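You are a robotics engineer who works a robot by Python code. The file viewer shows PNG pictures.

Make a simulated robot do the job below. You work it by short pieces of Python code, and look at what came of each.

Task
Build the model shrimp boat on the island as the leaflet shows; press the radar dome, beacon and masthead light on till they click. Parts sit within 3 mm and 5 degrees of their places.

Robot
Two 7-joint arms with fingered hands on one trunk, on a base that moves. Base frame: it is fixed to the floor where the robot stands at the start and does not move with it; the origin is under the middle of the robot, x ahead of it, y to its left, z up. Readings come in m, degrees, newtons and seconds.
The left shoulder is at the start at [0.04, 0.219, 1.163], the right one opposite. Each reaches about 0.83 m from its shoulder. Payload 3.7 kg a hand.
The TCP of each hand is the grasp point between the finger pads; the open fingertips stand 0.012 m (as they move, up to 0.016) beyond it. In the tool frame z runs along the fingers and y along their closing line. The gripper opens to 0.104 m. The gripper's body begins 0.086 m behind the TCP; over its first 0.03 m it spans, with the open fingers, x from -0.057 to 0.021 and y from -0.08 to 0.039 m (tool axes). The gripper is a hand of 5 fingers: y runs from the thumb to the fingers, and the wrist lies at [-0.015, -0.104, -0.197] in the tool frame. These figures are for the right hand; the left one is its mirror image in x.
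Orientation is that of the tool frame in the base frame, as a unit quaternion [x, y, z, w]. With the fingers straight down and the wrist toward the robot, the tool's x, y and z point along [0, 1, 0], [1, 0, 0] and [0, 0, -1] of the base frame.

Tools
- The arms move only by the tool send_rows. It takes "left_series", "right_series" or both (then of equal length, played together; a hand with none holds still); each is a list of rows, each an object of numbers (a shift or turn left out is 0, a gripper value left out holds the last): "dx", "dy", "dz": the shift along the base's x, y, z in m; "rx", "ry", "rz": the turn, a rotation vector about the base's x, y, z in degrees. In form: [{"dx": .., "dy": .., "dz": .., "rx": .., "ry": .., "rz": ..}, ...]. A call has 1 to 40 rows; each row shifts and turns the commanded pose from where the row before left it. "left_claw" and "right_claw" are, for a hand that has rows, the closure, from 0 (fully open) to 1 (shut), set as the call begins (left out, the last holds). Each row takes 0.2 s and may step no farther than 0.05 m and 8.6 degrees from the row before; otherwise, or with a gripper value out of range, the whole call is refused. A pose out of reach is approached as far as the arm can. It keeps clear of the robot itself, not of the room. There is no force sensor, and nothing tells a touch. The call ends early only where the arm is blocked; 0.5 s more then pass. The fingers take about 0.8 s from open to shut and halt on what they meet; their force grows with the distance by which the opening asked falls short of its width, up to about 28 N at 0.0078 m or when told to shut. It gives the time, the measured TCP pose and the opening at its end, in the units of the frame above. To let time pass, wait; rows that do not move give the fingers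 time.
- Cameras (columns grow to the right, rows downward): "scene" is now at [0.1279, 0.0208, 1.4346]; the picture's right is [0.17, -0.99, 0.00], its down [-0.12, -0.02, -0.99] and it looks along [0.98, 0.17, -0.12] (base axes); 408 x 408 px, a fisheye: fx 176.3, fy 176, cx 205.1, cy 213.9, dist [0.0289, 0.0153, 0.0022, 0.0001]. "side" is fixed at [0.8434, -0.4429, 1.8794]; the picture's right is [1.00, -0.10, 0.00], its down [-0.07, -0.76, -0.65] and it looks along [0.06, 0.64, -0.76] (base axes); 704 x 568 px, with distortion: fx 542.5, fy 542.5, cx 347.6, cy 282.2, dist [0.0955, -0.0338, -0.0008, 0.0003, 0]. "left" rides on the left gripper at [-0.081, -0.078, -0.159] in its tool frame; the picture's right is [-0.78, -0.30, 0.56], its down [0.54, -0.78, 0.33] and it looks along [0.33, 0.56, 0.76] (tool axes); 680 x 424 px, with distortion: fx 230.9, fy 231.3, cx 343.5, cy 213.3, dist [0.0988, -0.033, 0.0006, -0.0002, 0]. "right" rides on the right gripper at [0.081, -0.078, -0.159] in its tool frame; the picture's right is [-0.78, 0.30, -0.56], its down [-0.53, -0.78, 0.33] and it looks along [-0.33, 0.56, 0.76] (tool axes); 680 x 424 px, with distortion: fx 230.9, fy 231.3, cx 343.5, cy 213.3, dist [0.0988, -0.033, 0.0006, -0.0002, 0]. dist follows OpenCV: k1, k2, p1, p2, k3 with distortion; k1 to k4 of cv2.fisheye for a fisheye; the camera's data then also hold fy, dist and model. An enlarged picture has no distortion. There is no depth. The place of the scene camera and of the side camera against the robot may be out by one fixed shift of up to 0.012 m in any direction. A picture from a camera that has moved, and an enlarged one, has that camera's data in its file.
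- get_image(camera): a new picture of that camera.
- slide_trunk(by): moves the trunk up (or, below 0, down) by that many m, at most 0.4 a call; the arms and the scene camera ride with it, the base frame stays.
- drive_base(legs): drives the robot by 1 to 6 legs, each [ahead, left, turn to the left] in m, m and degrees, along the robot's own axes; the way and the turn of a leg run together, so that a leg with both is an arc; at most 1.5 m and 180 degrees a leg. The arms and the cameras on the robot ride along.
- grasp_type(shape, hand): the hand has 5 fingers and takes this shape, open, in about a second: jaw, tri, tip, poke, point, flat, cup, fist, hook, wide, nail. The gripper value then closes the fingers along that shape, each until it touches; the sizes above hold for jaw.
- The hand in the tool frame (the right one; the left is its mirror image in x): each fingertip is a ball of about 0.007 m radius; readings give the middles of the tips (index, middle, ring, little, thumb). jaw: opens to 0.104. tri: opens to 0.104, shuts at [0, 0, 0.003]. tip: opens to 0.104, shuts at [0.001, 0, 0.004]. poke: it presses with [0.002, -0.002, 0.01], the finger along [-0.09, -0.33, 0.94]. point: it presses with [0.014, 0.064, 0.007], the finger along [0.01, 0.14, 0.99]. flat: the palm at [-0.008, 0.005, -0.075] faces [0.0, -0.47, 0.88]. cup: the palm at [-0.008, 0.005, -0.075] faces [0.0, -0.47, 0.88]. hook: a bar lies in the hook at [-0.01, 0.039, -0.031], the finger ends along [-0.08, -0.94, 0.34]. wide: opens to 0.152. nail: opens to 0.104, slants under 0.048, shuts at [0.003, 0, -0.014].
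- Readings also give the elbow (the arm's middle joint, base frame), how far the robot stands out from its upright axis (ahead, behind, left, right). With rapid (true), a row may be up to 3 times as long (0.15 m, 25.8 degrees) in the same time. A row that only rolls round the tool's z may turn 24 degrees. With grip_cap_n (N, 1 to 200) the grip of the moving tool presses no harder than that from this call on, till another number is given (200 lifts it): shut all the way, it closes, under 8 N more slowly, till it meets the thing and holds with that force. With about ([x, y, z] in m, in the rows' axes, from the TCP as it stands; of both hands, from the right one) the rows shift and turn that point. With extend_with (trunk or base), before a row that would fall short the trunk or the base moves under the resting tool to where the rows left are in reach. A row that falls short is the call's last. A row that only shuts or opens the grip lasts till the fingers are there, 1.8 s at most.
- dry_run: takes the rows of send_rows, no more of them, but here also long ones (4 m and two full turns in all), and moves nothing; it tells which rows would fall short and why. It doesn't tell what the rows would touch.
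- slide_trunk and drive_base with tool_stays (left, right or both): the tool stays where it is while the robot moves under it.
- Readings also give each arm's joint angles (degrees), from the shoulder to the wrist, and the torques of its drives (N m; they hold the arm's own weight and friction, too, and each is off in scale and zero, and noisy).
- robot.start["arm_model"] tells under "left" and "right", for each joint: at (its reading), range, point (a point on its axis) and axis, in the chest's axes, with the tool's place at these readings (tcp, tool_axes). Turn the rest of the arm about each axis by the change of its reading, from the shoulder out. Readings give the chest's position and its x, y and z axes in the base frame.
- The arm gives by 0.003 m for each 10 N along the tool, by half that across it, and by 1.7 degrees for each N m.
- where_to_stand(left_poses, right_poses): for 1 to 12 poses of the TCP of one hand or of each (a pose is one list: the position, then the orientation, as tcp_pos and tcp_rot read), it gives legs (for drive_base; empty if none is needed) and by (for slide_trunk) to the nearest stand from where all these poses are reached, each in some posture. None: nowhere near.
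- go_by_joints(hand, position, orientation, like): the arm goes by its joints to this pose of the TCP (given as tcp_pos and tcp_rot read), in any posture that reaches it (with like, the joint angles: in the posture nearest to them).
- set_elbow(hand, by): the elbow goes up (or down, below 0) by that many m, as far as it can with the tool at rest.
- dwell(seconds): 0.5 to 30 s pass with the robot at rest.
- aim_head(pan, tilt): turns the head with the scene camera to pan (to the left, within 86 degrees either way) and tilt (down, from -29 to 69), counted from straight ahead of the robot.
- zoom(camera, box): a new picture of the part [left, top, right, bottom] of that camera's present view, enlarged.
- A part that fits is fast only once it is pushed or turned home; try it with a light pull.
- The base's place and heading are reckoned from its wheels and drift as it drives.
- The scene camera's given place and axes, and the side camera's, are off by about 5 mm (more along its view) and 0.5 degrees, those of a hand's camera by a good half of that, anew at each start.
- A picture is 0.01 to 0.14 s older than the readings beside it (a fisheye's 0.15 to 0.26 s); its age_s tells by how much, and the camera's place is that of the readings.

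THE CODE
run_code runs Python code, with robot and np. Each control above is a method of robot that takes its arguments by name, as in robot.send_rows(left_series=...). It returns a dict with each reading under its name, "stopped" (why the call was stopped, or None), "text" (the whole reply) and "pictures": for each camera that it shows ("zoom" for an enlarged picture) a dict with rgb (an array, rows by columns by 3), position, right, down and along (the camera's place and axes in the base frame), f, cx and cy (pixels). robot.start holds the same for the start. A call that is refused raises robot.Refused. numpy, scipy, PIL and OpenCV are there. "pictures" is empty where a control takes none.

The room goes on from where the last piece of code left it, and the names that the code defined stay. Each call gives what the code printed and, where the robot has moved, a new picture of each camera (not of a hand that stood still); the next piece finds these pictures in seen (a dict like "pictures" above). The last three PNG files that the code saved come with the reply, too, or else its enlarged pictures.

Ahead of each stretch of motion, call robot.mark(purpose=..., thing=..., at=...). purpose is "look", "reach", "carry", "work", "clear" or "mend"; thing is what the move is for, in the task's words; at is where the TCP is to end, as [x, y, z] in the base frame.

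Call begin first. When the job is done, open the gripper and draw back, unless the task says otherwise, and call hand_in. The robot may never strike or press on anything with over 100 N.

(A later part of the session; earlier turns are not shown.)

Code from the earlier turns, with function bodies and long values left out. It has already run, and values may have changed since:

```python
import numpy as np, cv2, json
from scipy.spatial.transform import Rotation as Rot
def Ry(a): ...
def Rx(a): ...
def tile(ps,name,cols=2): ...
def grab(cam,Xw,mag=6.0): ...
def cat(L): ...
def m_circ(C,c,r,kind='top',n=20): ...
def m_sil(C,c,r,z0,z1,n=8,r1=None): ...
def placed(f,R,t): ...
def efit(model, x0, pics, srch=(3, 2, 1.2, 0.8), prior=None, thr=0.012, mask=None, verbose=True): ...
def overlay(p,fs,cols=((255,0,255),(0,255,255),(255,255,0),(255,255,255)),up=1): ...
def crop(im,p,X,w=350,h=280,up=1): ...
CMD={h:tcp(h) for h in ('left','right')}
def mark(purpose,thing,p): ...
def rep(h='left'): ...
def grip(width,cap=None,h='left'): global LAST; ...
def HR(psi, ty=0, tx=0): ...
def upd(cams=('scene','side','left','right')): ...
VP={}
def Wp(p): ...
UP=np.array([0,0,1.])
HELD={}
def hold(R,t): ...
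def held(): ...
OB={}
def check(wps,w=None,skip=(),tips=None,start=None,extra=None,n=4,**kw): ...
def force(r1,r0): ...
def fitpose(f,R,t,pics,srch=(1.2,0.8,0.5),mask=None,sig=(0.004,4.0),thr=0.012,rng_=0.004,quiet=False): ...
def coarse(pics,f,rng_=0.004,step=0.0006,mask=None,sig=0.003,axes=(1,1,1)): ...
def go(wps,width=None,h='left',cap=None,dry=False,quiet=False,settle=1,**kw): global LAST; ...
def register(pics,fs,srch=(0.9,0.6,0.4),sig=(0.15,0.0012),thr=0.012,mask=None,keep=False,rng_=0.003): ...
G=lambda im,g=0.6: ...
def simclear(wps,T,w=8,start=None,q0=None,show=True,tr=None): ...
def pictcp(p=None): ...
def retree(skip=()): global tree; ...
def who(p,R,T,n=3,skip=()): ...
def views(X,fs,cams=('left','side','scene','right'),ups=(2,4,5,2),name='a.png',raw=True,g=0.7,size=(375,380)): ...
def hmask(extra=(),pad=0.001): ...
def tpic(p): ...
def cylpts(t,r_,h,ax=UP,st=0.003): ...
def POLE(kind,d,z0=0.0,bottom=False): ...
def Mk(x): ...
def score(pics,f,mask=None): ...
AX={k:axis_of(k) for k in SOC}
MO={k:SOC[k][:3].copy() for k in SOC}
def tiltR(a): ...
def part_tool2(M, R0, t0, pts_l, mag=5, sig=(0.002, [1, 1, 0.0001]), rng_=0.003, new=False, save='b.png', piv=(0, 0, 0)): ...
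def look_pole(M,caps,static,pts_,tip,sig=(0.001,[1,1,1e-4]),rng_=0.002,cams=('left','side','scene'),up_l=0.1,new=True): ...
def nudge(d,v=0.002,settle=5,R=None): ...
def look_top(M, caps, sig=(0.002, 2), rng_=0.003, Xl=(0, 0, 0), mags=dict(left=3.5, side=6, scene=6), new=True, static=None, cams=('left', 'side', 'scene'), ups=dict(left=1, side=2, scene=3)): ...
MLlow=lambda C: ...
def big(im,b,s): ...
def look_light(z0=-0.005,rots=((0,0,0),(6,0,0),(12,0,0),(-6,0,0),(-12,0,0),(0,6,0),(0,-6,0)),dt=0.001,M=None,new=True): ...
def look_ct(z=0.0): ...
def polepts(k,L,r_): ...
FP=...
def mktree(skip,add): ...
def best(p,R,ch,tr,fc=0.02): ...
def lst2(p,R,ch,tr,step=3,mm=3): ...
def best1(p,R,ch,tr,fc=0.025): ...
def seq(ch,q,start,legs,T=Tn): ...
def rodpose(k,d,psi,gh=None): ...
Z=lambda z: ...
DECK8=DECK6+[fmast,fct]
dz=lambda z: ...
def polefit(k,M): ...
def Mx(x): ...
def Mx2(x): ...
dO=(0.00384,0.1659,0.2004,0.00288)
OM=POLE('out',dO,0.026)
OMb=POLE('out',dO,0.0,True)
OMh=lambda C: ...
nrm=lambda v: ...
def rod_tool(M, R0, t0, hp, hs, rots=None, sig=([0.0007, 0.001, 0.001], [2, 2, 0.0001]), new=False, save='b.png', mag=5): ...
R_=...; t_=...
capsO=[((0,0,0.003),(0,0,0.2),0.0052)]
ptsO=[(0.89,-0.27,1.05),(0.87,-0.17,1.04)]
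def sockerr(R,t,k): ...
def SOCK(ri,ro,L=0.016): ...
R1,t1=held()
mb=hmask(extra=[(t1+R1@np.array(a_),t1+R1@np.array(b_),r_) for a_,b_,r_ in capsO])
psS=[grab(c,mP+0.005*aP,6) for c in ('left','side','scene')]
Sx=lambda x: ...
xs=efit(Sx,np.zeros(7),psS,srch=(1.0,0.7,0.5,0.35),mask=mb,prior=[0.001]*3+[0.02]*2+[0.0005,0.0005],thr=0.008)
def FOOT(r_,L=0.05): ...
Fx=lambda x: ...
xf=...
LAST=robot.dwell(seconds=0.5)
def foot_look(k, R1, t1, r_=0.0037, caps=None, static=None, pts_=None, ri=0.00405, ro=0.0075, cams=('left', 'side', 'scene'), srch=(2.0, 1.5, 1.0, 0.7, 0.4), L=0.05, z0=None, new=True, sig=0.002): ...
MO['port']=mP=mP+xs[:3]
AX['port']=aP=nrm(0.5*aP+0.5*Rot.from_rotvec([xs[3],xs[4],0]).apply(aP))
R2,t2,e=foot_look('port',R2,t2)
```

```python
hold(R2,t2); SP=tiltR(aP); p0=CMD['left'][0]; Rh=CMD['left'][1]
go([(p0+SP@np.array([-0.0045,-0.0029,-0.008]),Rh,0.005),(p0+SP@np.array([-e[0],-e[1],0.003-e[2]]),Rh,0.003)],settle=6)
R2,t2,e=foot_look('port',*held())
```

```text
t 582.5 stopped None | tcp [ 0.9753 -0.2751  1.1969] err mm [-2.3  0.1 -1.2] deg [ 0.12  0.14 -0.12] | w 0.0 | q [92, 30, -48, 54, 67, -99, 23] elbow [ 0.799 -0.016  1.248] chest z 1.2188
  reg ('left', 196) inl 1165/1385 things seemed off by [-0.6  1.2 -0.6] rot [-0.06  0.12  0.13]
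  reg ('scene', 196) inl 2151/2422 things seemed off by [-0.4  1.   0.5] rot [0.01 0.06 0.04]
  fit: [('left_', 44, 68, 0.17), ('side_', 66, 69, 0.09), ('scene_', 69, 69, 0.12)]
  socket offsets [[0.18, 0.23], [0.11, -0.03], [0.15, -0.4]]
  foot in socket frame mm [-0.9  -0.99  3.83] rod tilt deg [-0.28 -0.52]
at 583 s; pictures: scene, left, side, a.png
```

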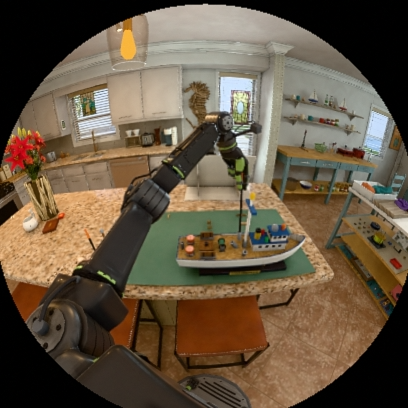

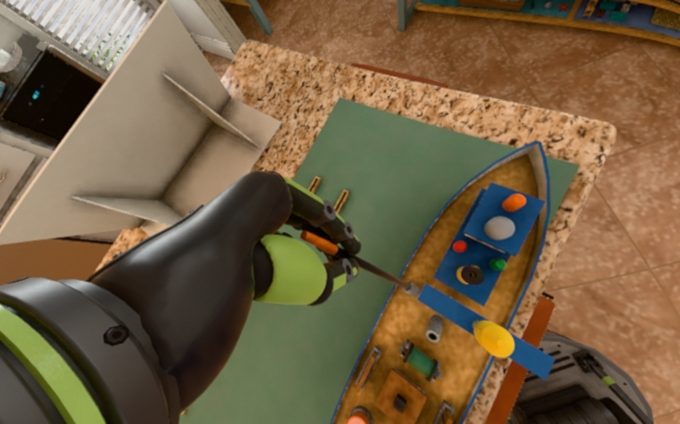

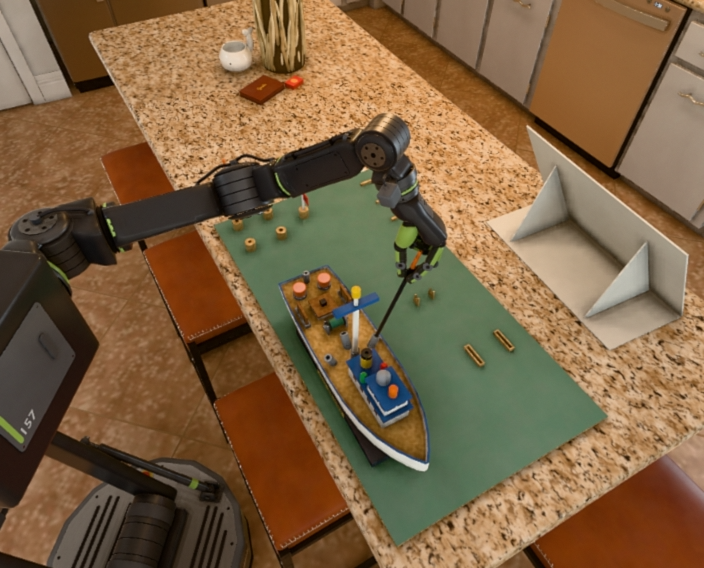

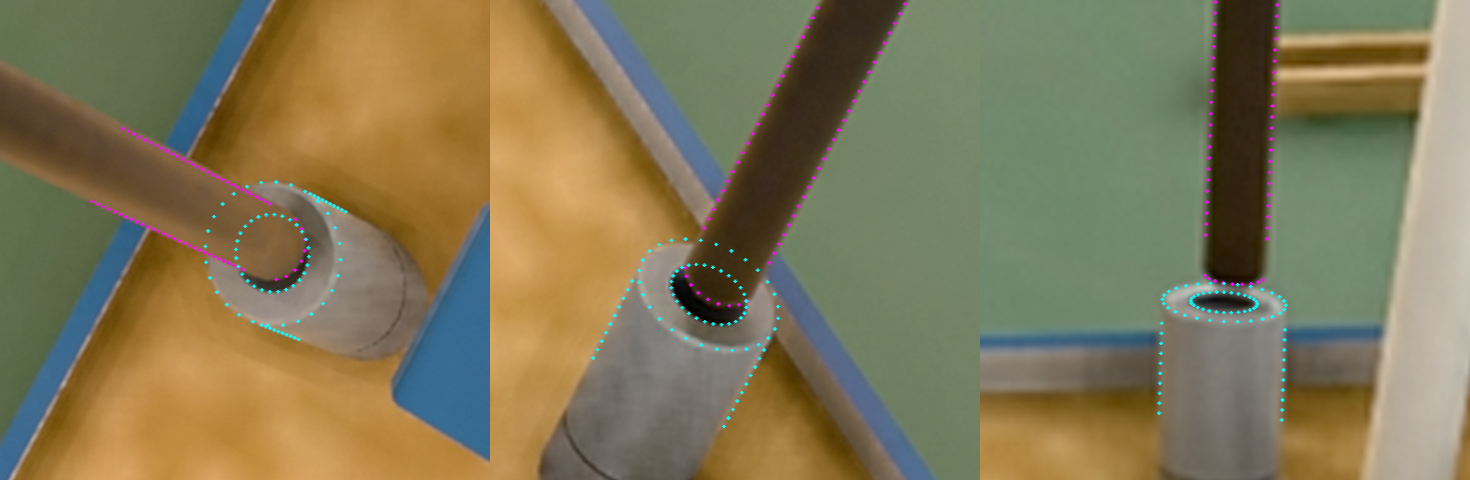

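```python
hold(R2,t2); nudge(SP@np.array([-e[0],-e[1],0.0016-e[2]]),v=0.0015,settle=5)
R2,t2,e=foot_look('port',*held())
```

```text
t 584.2 stopped None | tcp [ 0.9763 -0.2749  1.195 ] err mm [-1.4 -0.7 -0.8] deg [ 0.12  0.14 -0.12] | w 0.0 | q [91, 30, -48, 55, 67, -99, 23] elbow [ 0.799 -0.018  1.245] chest z 1.2188
  reg ('left', 197) inl 1122/1337 things seemed off by [-1.3  0.7  0.1] rot [-0.05  0.04  0.08]
  reg ('scene', 197) inl 2134/2386 things seemed off by [-0.3  1.   0.5] rot [0.02 0.08 0.03]
  fit: [('left_', 37, 55, 0.11), ('side_', 67, 69, 0.09), ('scene_', 68, 69, 0.28)]
  socket offsets [[0.2, 0.2], [-0.03, 0.24], [0.12, 0.04]]
  foot in socket frame mm [-0.07  0.08  0.11] rod tilt deg [ 0.39 -0.26]
at 584 s; pictures: scene, side, a.png
```

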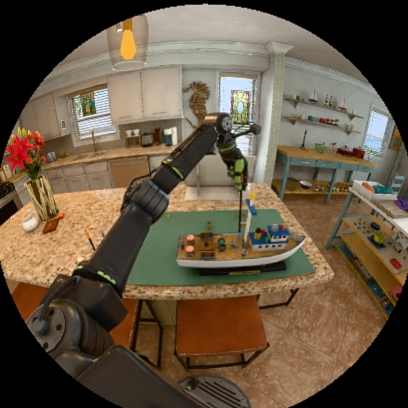

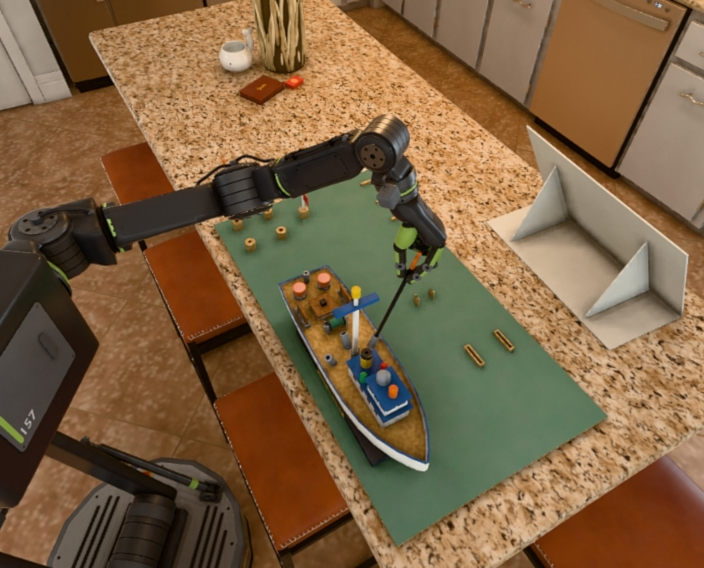

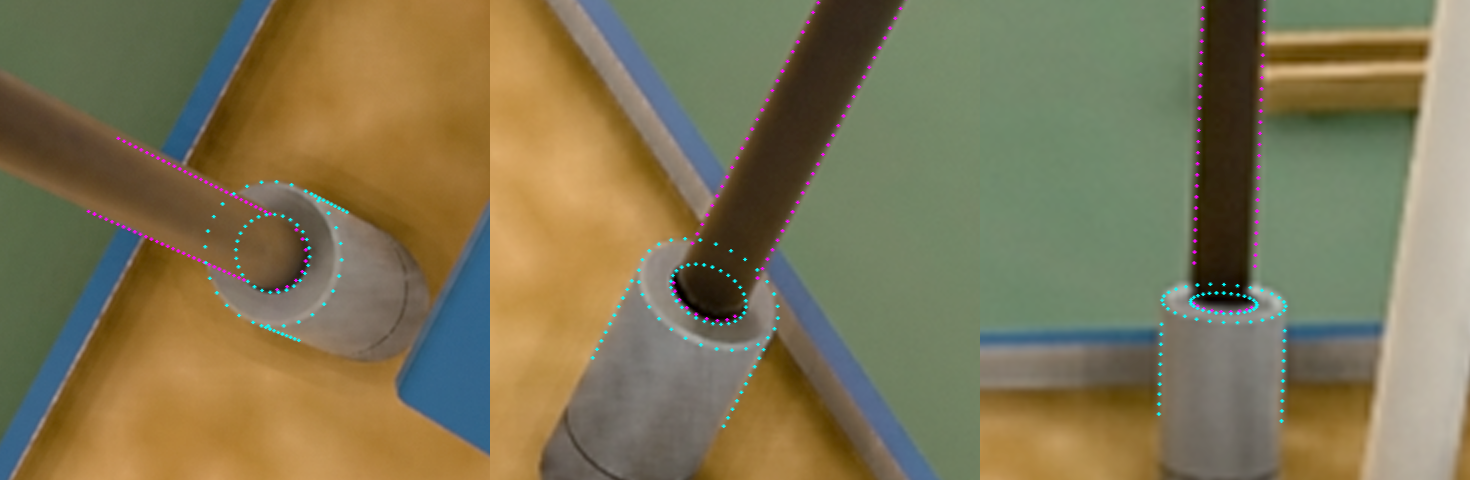

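```python
r_h=LAST; p0=CMD['left'][0]; Rt0,tt0=R_.copy(),t_.copy()
go([(p0-0.002*aP,Rh,0.0015),(p0-0.0095*aP,Rh,0.0025)],settle=3); force(LAST,r_h)
R_,t_=rod_tool(POLE('out',dO,0.015),Rt0,tt0,0.15,(0.16,0.03),new=True,sig=([0.0007,0.001,0.003],[2,2,1e-4]))
R2,t2,e=foot_look('port',held()[0],mP-0.008*aP,z0=0.011,new=False)
```

```text
t 586.3 stopped None | tcp [ 0.9722 -0.2736  1.1846] err mm [-2.2  0.6 -2.2] deg [ 0.12  0.14 -0.12] | w 0.0 | q [89, 31, -48, 58, 67, -99, 24] elbow [ 0.799 -0.008  1.238] chest z 1.2188
  dtorque [ 0.44  0.04 -0.01 -0.42  0.03 -0.02  0.02] force on hand ~ [-0.5 -0.  -0.5]
  best tilts [(66, np.float64(-4.0), np.float64(3.5)), (64, np.float64(0.5), np.float64(-0.5)), (64, np.float64(1.0), np.float64(-1.0)), (64, np.float64(-4.5), np.float64(4.0)), (62, np.float64(0.0), np.float64(0.0))]
  scores [75, 75, 73, 76] pinch [-0.8  4.   3.2] axis [-5.93 -1.02]
  foot [ 14.7   6.7 152.3]
  reg ('left', 198) inl 1049/1239 things seemed off by [-1.4  0.9 -0.1] rot [-0.03  0.11  0.1 ]
  reg ('scene', 198) inl 2131/2391 things seemed off by [-0.2  0.9  0.4] rot [-0.02  0.07  0.02]
  fit: [('left_', 34, 58, 0.16), ('side_', 59, 60, 0.09), ('scene_', 60, 60, 0.15)]
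  socket offsets [[0.09, 0.14], [-0.08, 0.35], [0.13, 0.17]]
  foot in socket frame mm [ 0.17  0.3  -6.42] rod tilt deg [-0.18 -0.53]
at 586 s; pictures: scene, left, side, b.png, a.png
```

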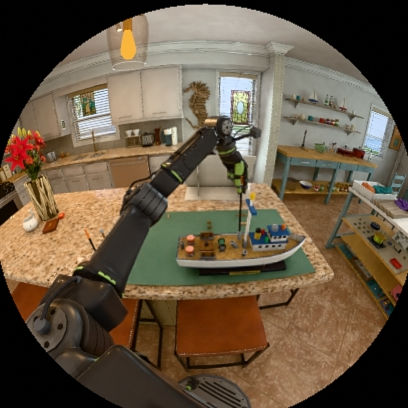

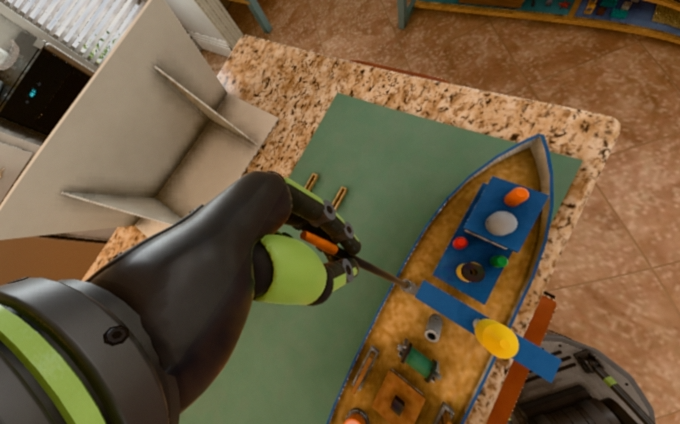

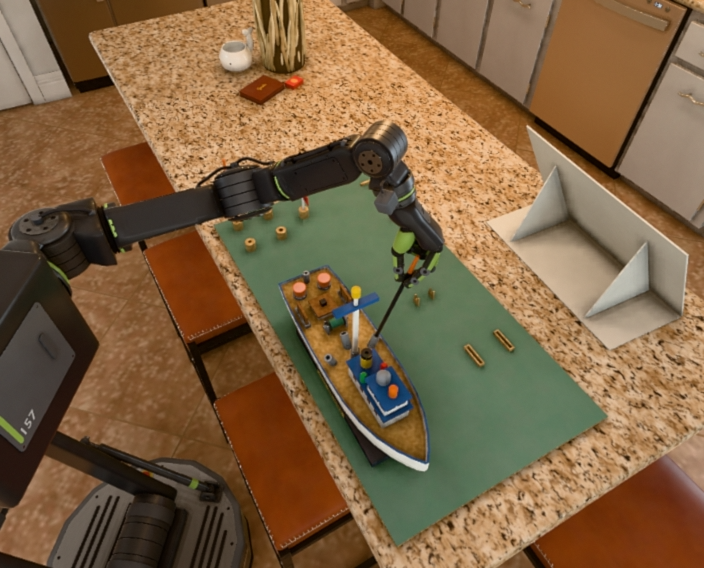

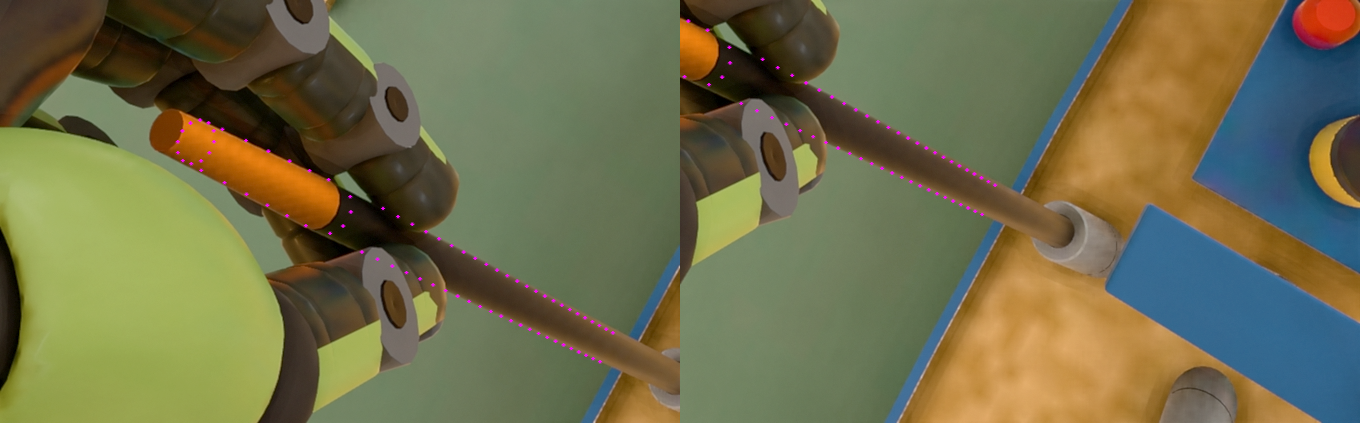

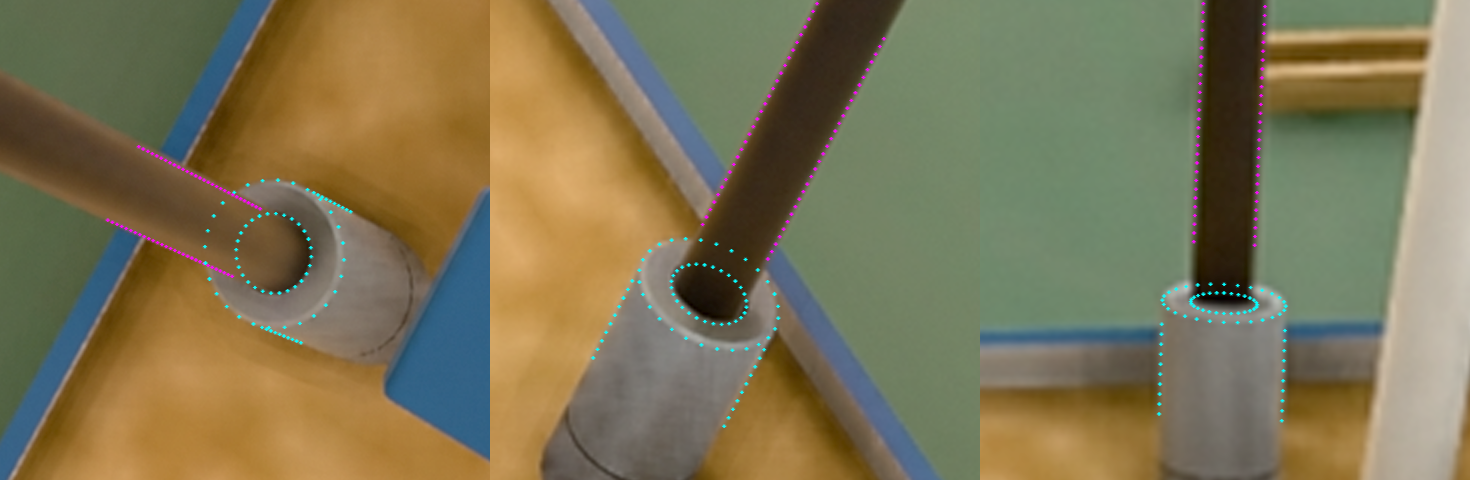

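```python
def slip(M,R0,t0,hs=(0.18,),new=True):
    # how far the held rod has slid along itself in the pinch
    if new: upd()
    pc,Rc_=pictcp(); p0=grab('left',pc+Rc_@(t0+R0[:,2]*hs[0]),5); p=tpic(p0); hm=hmask(); q0=Wp(p0); mask=lambda pp,q,P,uv: hm(p0,q0,P@Rc_.T+pc,uv)
    sc=[(score([p],placed(M,R0,t0+R0[:,2]*s),mask),s) for s in np.arange(-0.006,0.0121,0.00025)]; s=max(sc)[1]; print('  slid mm',round(1000*s,2),'score',round(max(sc)[0],1))
    tile([G(overlay(p,[placed(M,R0,t0+R0[:,2]*s)]),0.75)],'b.png',1); return s
OMt=lambda C:cat([m_circ(C,(0,0,dO[1]),dO[0],'front',20),m_circ(C,(0,0,dO[2]),dO[3],'top',20)])
slip(OMt,Rt0,tt0,new=False)
p0=CMD['left'][0]; go([(p0-0.0155*aP+[0,0.0005,0],Rh,0.004)],settle=2); force(LAST,r_h); slip(OMt,Rt0,tt0)
```

```text
slid mm 0.25 score 22.2
t 588.0 stopped None | tcp [ 0.9669 -0.2747  1.1709] err mm [-2.  -1.1 -1.5] deg [ 0.05 -0.   -0.1 ] | w 0.0 | q [87, 33, -47, 62, 67, -98, 26] elbow [ 0.802 -0.001  1.223] chest z 1.2188
  dtorque [-1.75  0.54 -0.16  0.13  0.07 -0.2   0.06] force on hand ~ [ 0.8 -1.1  2.2]
  slid mm 3.75 score 11.5
at 588 s; pictures: scene, left, side, b.png
```

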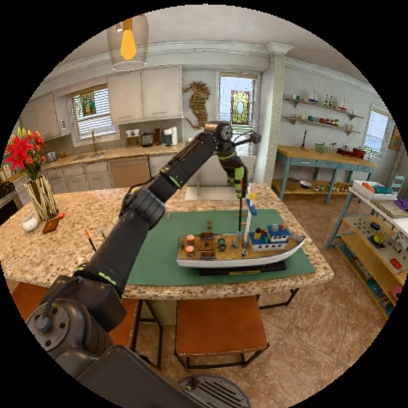

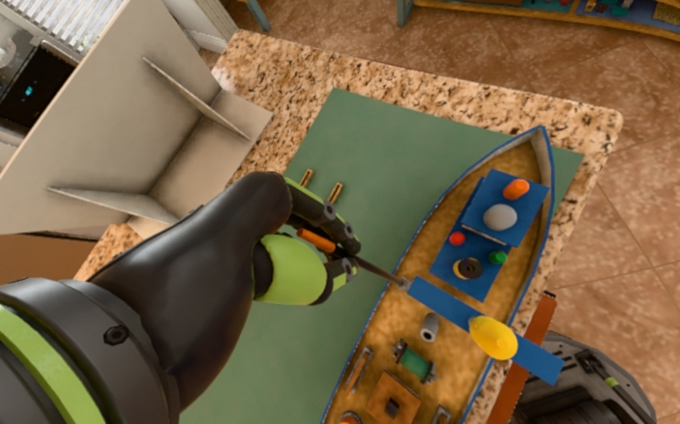

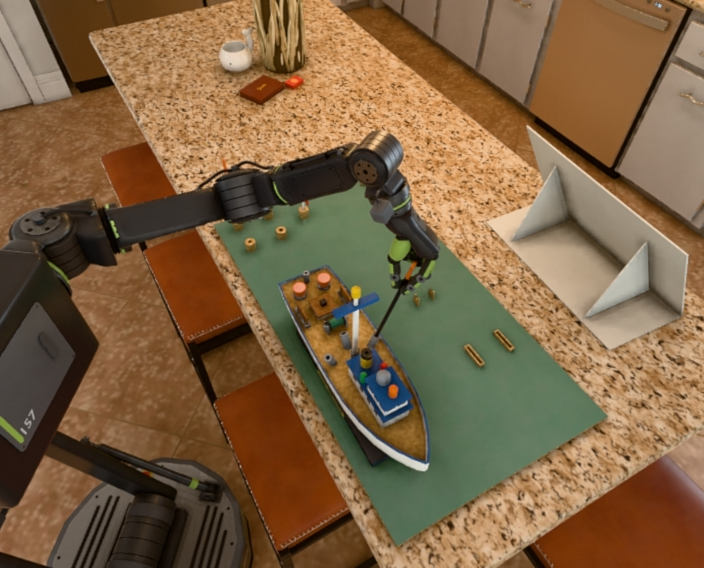

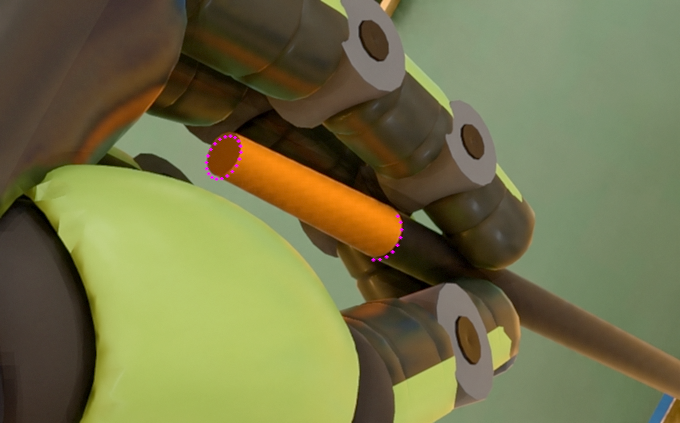

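```python
p0,R0=CMD['left']; mark('clear','outrigger',p0+R0@np.array([0.05,0.01,-0.03])); grip(0.034)
def rod_world(k,M,L,R1=None,depth=0.02,hs=(0.06,0.17),cams=('left','side','scene'),new=True,r_=0.0052,static=None):
    if new: upd()
    a=AX[k]; R1=tiltR(a) if R1 is None else R1; t1=MO[k]-0.01*a-(depth-0.01)*R1[:,2]; hm=hmask(); mb=hmask(extra=[(t1+0.022*R1[:,2],t1+L*R1[:,2],r_+0.002)]); ps=[]
    for c in cams:
        pp=[grab(c,t1+h*R1[:,2],4 if c=='left' else 6) for h in hs]; ps+=pp
        if c!='side': register([grab(c,np.array(P),3 if c in('left','right') else 6) for P in ptsO],static or DECK8,mask=mb)
    piv=MO[k]-0.01*a; Mp=placed(M,np.eye(3),[0,0,-0.01]); tp=t1+0.01*R1[:,2]; c=[]
    for u in np.arange(-3,3.1,0.5):
        for v in np.arange(-3,3.1,0.5): c.append((score(ps,placed(Mp,Rx(u)@Ry(v)@R1,tp),hm),u,v))
    s,u,v=max(c); R=Rx(u)@Ry(v)@R1
    sl=max((score(ps,placed(Mp,R,tp+R[:,2]*s),hm),s) for s in np.arange(-0.004,0.0121,0.0005))[1]
    R,t=fitpose(Mp,R,tp+R[:,2]*sl,ps,mask=hm,sig=(0.0015,[1,1,1e-4]),rng_=0,srch=(1.2,0.8,0.5)); t=t-0.01*R[:,2]; sockerr(R,t,k)
    X=t+(L-0.02)*R[:,2]; n_=len(hs)
    tile([G(crop(overlay(p,[placed(M,R,t)],up=u),p,X,490,420,u),0.75) for p,u in zip(ps[n_-1::n_],(1,2,3,1))],'a.png',3); return R,t
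dO2=(0.0037,0.1659,0.2004,0.00285); OMi=POLE('out',dO2,0.024)
RP,tP=rod_world('port',OMi,0.2)
```

```text
t 589.1 stopped None | tcp [ 0.9668 -0.2738  1.1699] err mm [-2.  -0.1 -2.4] deg [ 0.12  0.14 -0.12] | w 0.0351 | q [86, 33, -47, 62, 67, -98, 26] elbow [0.8   0.001 1.225] chest z 1.2188
tips [[-0.0094, 0.0245, 0.0039], [0.0098, 0.024, 0.0039], [0.0257, -0.0069, -0.0555], [0.0365, -0.0087, -0.0619], [-0.0004, -0.0245, 0.0035]]
  reg ('left', 200) inl 1009/1152 things seemed off by [-1.9  1.   0.7] rot [-0.02 -0.09  0.15]
  reg ('scene', 200) inl 1450/1651 things seemed off by [-0.4  0.9  0.5] rot [-0.03  0.05  0.03]
  fit: [('left', 45, 61, 0.16), ('left', 64, 77, 0.1), ('side', 55, 56, 0.03), ('side', 61, 68, 0.06), ('scene', 48, 48, 0.09), ('scene', 42, 42, 0.08)]
  pose [ 0.9236 -0.2751  1.039 ] moved [-0.   0.1 -0.2] [-0.03  0.    0.  ] | yaw 0.26 up [23.05 -0.68]
  foot in socket frame mm [ -0.46   0.13 -20.19] rod tilt deg [ 3.   -0.43]
at 589 s; pictures: scene, left, side, a.png
```

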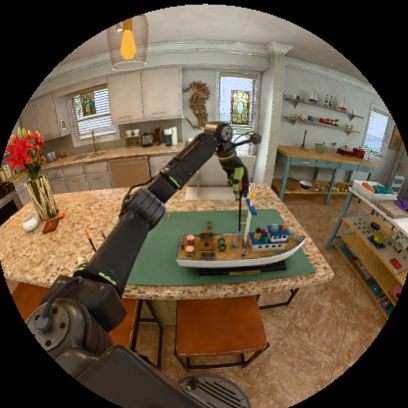

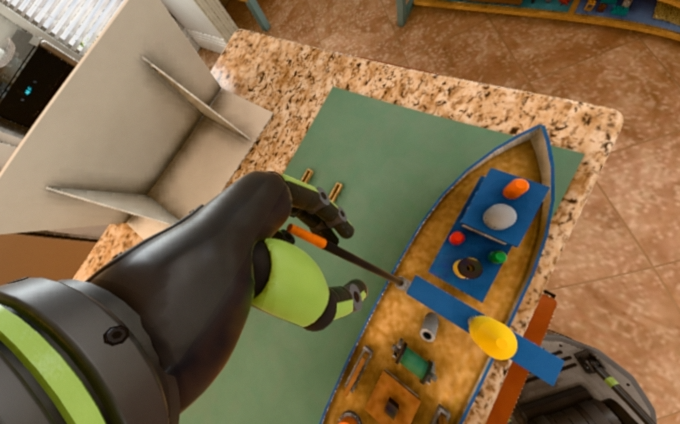

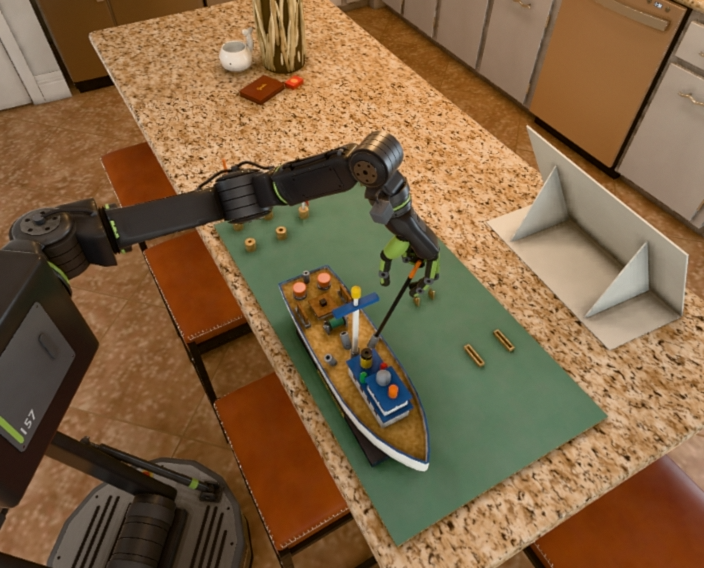

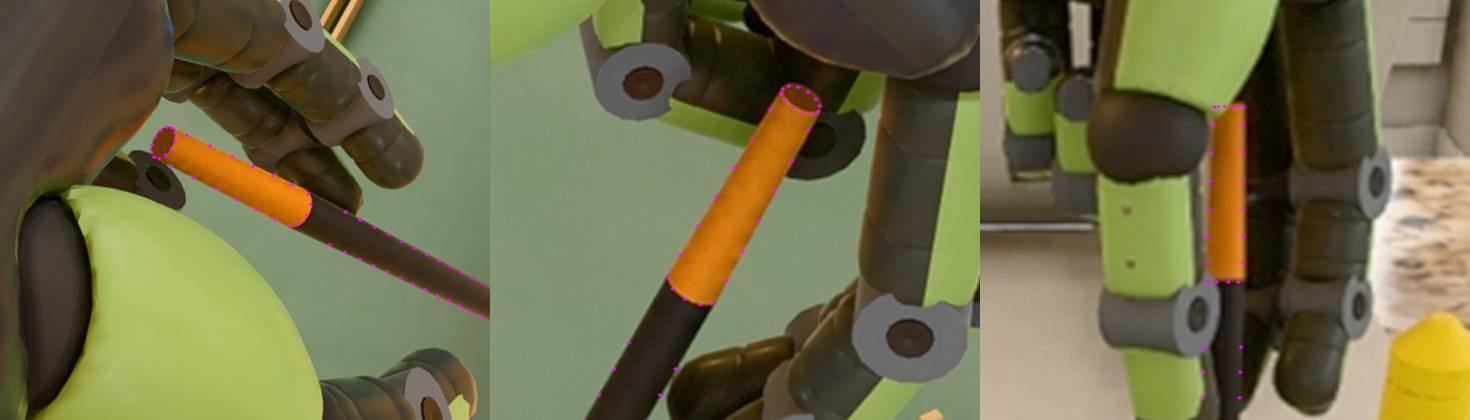

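```python
pc,Rc_=pictcp()
for h in (0.14,0.146,0.17,0.2): print(h,(1000*Rc_.T@(tP+RP[:,2]*h-pc)).round(1))
OB['port']=cylpts(tP,0.0037,0.2,RP[:,2]); FP['port']=OB['port']; fport=placed(OMi,RP,tP); DECK9=DECK8+[fport]; retree()
T=np.array(LAST['left_fingertips']); print(who(pc,Rc_,T,4)); off=pc-CMD['left'][0]; print('true-cmd',(1000*off).round(1))
RoB,toB=polefit('outB',OM); print('grip point',toB+RoB[:,2]*0.15)
psi=-70; Rg=HR(psi); pg=toB+RoB[:,2]*0.150-Rg@np.array([0,0.002,0.0037])+[-0.0015,0.0005,0.0]; ph=pg+dz(0.072)
p0,R0=CMD['left']
for a_,b_ in (((0.0,0.008,-0.012),(0.035,0.012,-0.035)),((0.003,0.009,-0.02),(0.03,0.014,-0.05)),((0.003,0.01,-0.03),(0.012,0.016,-0.072))):
    wps=[(p0+R0@np.array(a_),R0,0.012),(p0+R0@np.array(b_),R0,0.025),(np.array([1.0,-0.17,1.235]),tiltR(nrm(aP+UP))@HR(-42)),(np.array([0.92,0.03,1.225]),HR(-58)),(ph+[0.005,-0.02,0.025],Rg),(ph,Rg,0.02)]
    check([(w[0]+off,)+w[1:] for w in wps],tips=T,start=(p0+off,R0)); simclear(wps,T); go(wps,dry=True,w=8)
```

```text
0.14 [ 4.9 10.6  9.5]
0.146 [ 4.9 11.2  3.6]
0.17 [  4.8  13.5 -20.3]
0.2 [  4.7  16.4 -50.2]
[(2, 'port', 3), (27, 'ct', 11), (61, 'mast', 11), (63, 'ml', 12)]
true-cmd [-0.7 -0.7 -1.6]
  fit: [('side', 6, 6, 0.12), ('side', 20, 20, 0.16), ('scene', 25, 26, 0.24), ('scene', 25, 26, 0.32)]
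  pose [0.8325 0.2183 0.942 ] moved [-0.9 -0.7  0.5] [-0.3  -0.07  0.  ] | yaw -0.00 up [0.29 0.19]
grip point [0.8332 0.2188 1.092 ]
  clearances mm (pose/60,capsule): [('port', 3, 0, 3), ('outB_rod', 18, 59, 3), ('ct', 28, 0, 11), ('mast', 63, 0, 11)]
19 rows (hand,caps,forearm,table,joint): [(3, 3, 134, 239, 16), (8, 3, 139, 246, 17), (9, 1, 151, 257, 17), (16, 1, 171, 263, 16), (37, 1, 172, 264, 14), (69, 1, 144, 261, 13), (101, 0, 111, 252, 12), (133, 0, 81, 242, 11), (167, 0, 62, 236, 12), (177, 1, 64, 236, 14), (180, 1, 89, 246, 17), (170, 11, 127, 270, 23), (132, 11, 161, 304, 28), (95, 11, 179, 328, 29), (62, 11, 189, 343, 28), (39, 11, 197, 336, 26), (28, 11, 198, 324, 25), (23, 11, 194, 313, 25), (19, 3, 192, 309, 26)]
  end q [77, 121, -61, 90, 130, -89, -58] elbow [0.531 0.34  1.274] wrist [0.81  0.324 1.365]
19 every row is in reach
  clearances mm (pose/61,capsule): [('port', 3, 0, 3), ('outB_rod', 18, 60, 3), ('ct', 29, 0, 11), ('mast', 63, 0, 11)]
20 rows (hand,caps,forearm,table,joint): [(3, 3, 134, 239, 16), (6, 3, 138, 246, 16), (9, 1, 147, 257, 17), (10, 1, 160, 271, 17), (17, 1, 182, 275, 16), (45, 1, 170, 269, 14), (79, 1, 136, 260, 12), (109, 0, 103, 249, 12), (141, 0, 75, 240, 12), (175, 0, 61, 235, 12), (178, 1, 67, 237, 14), (181, 1, 95, 249, 18), (164, 11, 133, 275, 24), (127, 11, 164, 307, 28), (91, 11, 180, 330, 29), (59, 11, 190, 343, 28), (38, 11, 197, 335, 26), (28, 11, 197, 324, 25), (23, 11, 194, 313, 25), (19, 3, 192, 309, 26)]
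  end q [77, 121, -61, 90, 130, -89, -58] elbow [0.531 0.34  1.274] wrist [0.81  0.324 1.365]
20 every row is in reach
  clearances mm (pose/63,capsule): [('port', 3, 0, 3), ('outB_rod', 18, 62, 3), ('ct', 28, 0, 11), ('mast', 63, 0, 11)]
21 rows (hand,caps,forearm,table,joint): [(3, 3, 135, 239, 16), (5, 3, 139, 246, 16), (8, 3, 144, 257, 16), (10, 1, 152, 273, 16), (10, 1, 164, 293, 16), (16, 1, 183, 294, 15), (41, 1, 182, 277, 13), (75, 1, 142, 263, 12), (105, 0, 106, 250, 12), (137, 0, 77, 241, 11), (172, 0, 61, 236, 12), (178, 1, 66, 236, 14), (181, 1, 93, 248, 18), (167, 11, 131, 273, 23), (129, 11, 163, 305, 28), (93, 11, 180, 329, 29), (60, 11, 190, 343, 28), (38, 11, 197, 335, 26), (28, 11, 197, 324, 25), (23, 11, 194, 313, 25), (19, 3, 192, 309, 26)]
  end q [77, 121, -61, 90, 130, -89, -58] elbow [0.531 0.34  1.274] wrist [0.81  0.324 1.365]
21 every row is in reach
at 589 s; pictures: scene, side, 2938_zoom.png, 2939_zoom.png, 2940_zoom.png
```

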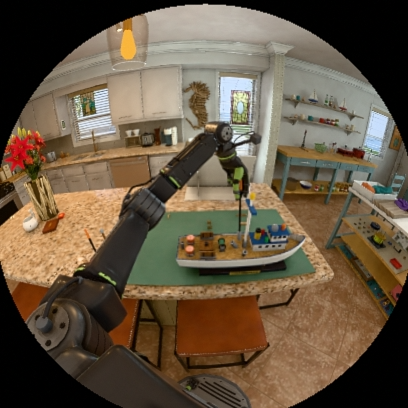

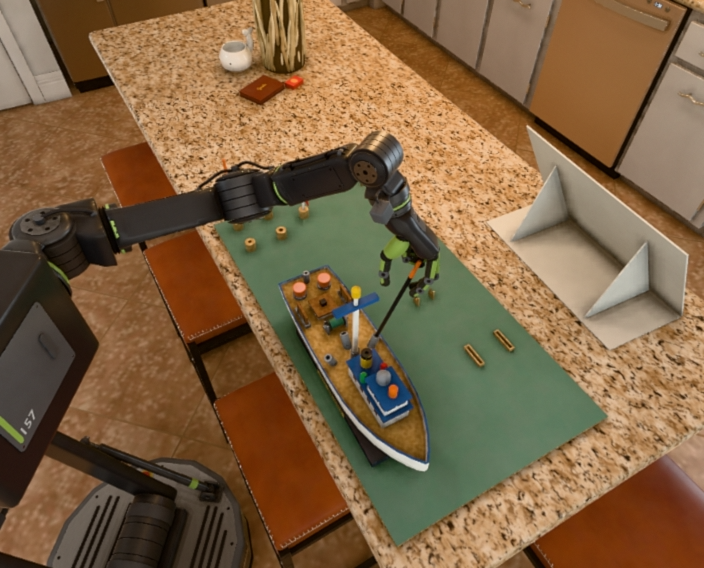

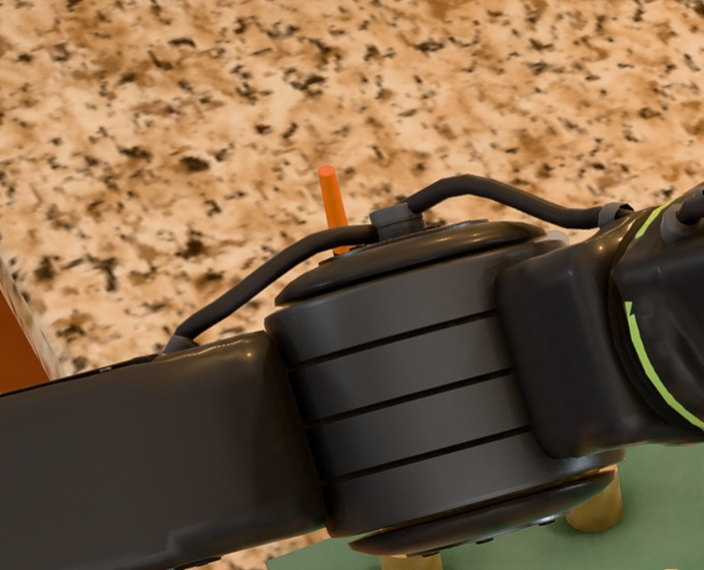

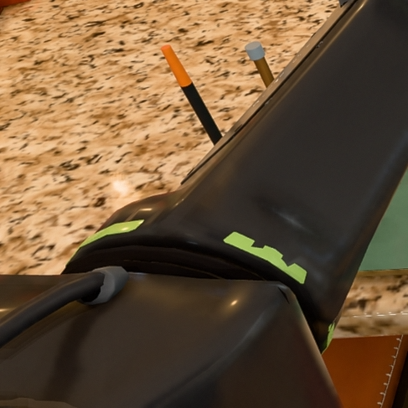

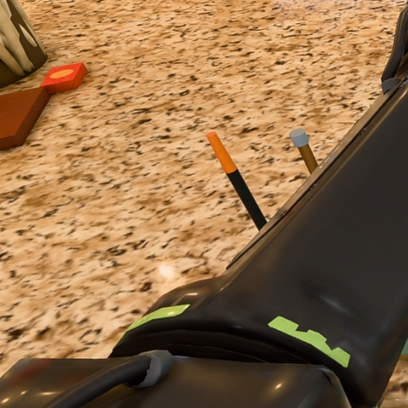

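```python
wps=[(p0+R0@np.array((0.003,0.009,-0.02)),R0,0.012),(p0+R0@np.array((0.03,0.014,-0.05)),R0,0.025),(np.array([1.0,-0.17,1.235]),tiltR(nrm(aP+UP))@HR(-42)),(np.array([0.92,0.03,1.225]),HR(-58)),(ph+[0.005,-0.02,0.025],Rg),(ph,Rg,0.02)]
go(wps[:3],settle=0,w=8,ease=False); mark('reach','outrigger',ph); go(wps[3:],width=0.021,w=8,settle=4)
upd(); pc,Rc_=pictcp(); print('hand-cmd',(1000*(pc-CMD['left'][0])).round(1))
R_,t_=part_tool2(OMh,Rc_.T@RoB,Rc_.T@(toB-pc),[(0,0,0.17),(0,0,0.06)],sig=([0.003,0.003,0.002],[0.6,0.6,1e-4]),piv=(0,0,0.15))
for h in (0.15,0.2): print(h,'tool',(1000*(t_+R_[:,2]*h)).round(1))
RP2,tP2=rod_world('port',OMi,0.2,R1=RP,cams=('side','scene'),new=False)
```

```text
t 590.9 stopped None | tcp [ 0.9973 -0.1716  1.2315] err mm [-2.7 -1.6 -3.5] deg [ 0.28 -0.03 -0.36] | w 0.0354 | q [92, 43, -44, 63, 69, -102, 8] elbow [0.801 0.056 1.25 ] chest z 1.2188
t 595.3 stopped None | tcp [0.8287 0.221  1.1666] err mm [-2.3 -0.2 -1.1] deg [ 0.01 -0.08  0.02] | w 0.0212 | q [79, 120, -61, 89, 128, -91, -58] elbow [0.533 0.332 1.264] chest z 1.2183
hand-cmd [-2.2  0.8 -0.8]
  fit: [('left', 101, 104, 0.06), ('left', 101, 104, 0.06)]
  pose [0.0015 0.0034 0.0753] moved [-1.4 -1.   0.4] [0.12 0.18 0.  ] | yaw 20.09 up [0.22 0.04]
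0.15 tool [ 1.5  3.4 75.3]
0.2 tool [ 1.7  3.5 25.3]
  reg ('scene', 201) inl 1471/1647 things seemed off by [0.2 0.9 0.2] rot [0.02 0.06 0.02]
  fit: [('side', 56, 56, 0.02), ('side', 67, 68, 0.03), ('scene', 56, 56, 0.06), ('scene', 62, 62, 0.07)]
  pose [ 0.9235 -0.2752  1.0394] moved [-0.1 -0.   0.1] [-0.06  0.04  0.  ] | yaw 0.23 up [23.09 -0.63]
  foot in socket frame mm [ -0.65   0.02 -19.89] rod tilt deg [ 3.04 -0.38]
at 595 s; pictures: scene, left, side, b.png, a.png
```

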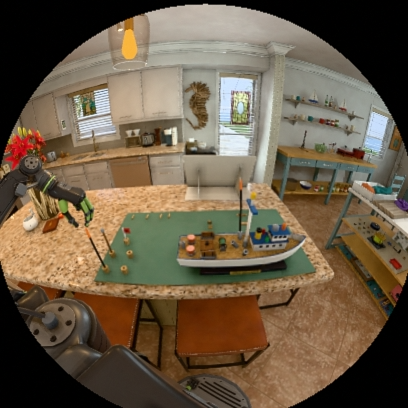

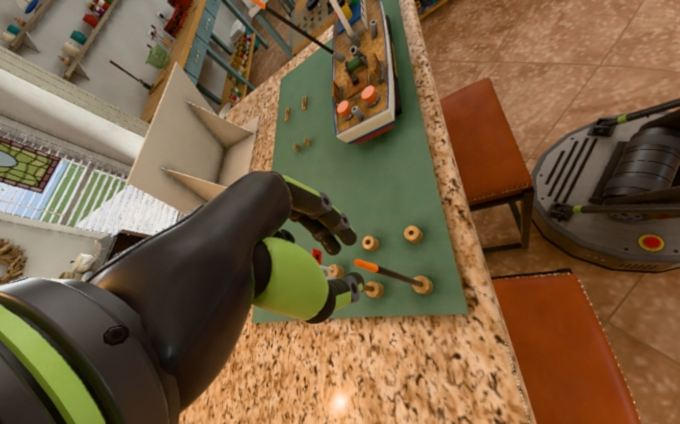

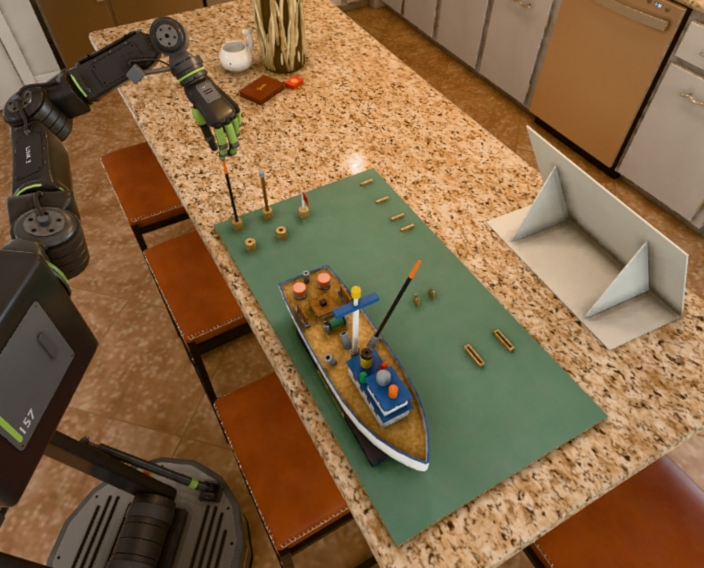

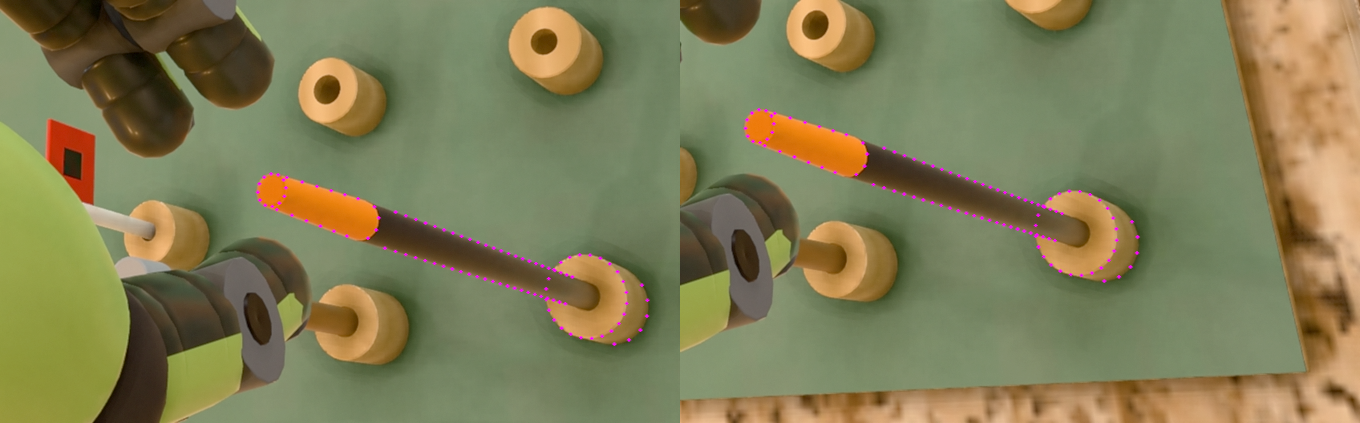

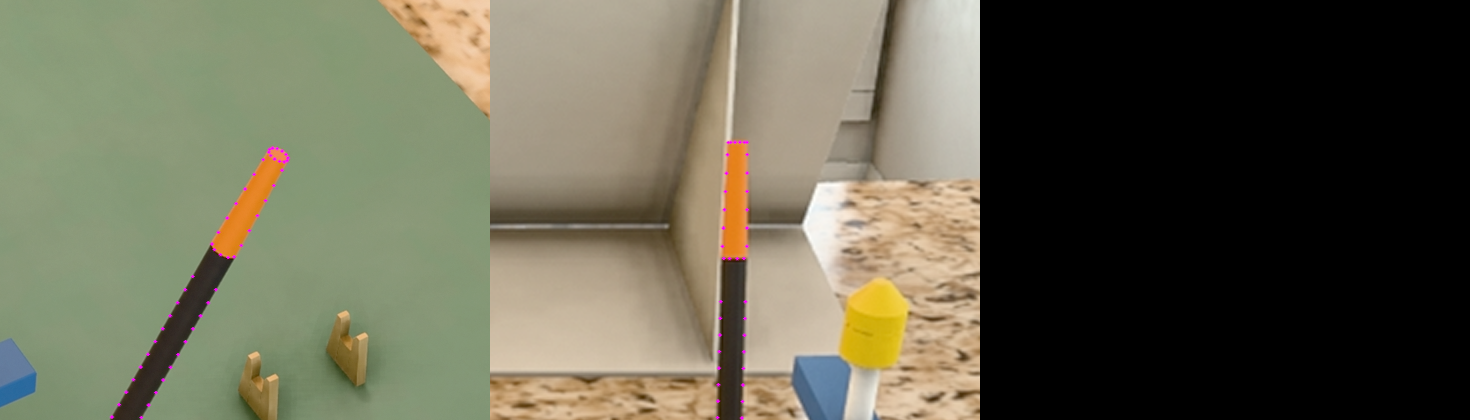

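```python
p0=CMD['left'][0]; d_=Rg@np.array([0.0015,0.0002,0]); pg=p0+d_+dz(-0.0716)
mark('reach','outrigger',pg); go([(p0+d_+dz(-0.018),Rg,0.015),(pg,Rg,0.025)],settle=3)
upd(); pc,Rc_=pictcp(); t0_=t_+np.array([-0.0015,-0.0002,-0.0716]); R_,t_=part_tool2(OMh,R_,t0_,[(0,0,0.16),(0,0,0.05)],sig=([0.002,0.002,0.001],[0.6,0.6,1e-4]),piv=(0,0,0.15))
e_=t_+R_[:,2]*0.15; print((1000*e_).round(1))
if abs(e_[0])<0.0012 and abs(e_[1]-0.003)<0.002:
    grip(0.0005,cap=2.5); upd(); R_,t_=part_tool2(OM,R_,t_,[(0,0,0.16),(0,0,0.05)],sig=([0.002,0.002,0.0005],[1,1,1e-4]),piv=(0,0,0.15)); print((1000*(t_+R_[:,2]*0.15)).round(1),(1000*t_).round(1))
```

```text
t 597.2 stopped None | tcp [0.8306 0.2219 1.094 ] err mm [-2.   0.4 -2.1] deg [ 0.01 -0.08  0.02] | w 0.0212 | q [82, 123, -76, 93, 128, -81, -64] elbow [0.523 0.335 1.252] chest z 1.2183
  fit: [('left', 80, 82, 0.06), ('left', 82, 84, 0.06)]
  pose [-0.0002  0.0033  0.0035] moved [-0.2  0.1 -0.2] [ 0.05 -0.08  0.  ] | yaw 20.09 up [0.31 0.09]
[-0.2  3.3  3.5]
t 598.7 stopped None | tcp [0.8305 0.222  1.094 ] err mm [-2.1  0.5 -2. ] deg [ 0.01 -0.08  0.02] | w 0.0001 | q [82, 123, -76, 93, 128, -81, -64] elbow [0.523 0.335 1.252] chest z 1.2183
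tips [[-0.0086, 0.0033, 0.0049], [0.0085, 0.0073, 0.0041], [0.0244, -0.0067, -0.0588], [0.0359, -0.0081, -0.0636], [-0.0007, -0.009, 0.0029]]
  fit: [('left', 41, 45, 0.05), ('left', 37, 39, 0.06)]
  pose [0.0017 0.0026 0.005 ] moved [ 2.  -0.7  1.6] [-0.17 -0.75 -0.  ] | yaw 20.10 up [ 1.06 -0.08]
[1.7 2.6 5. ] [ -1.    2.9 155. ]
at 599 s; pictures: scene, left, side, b.png
```

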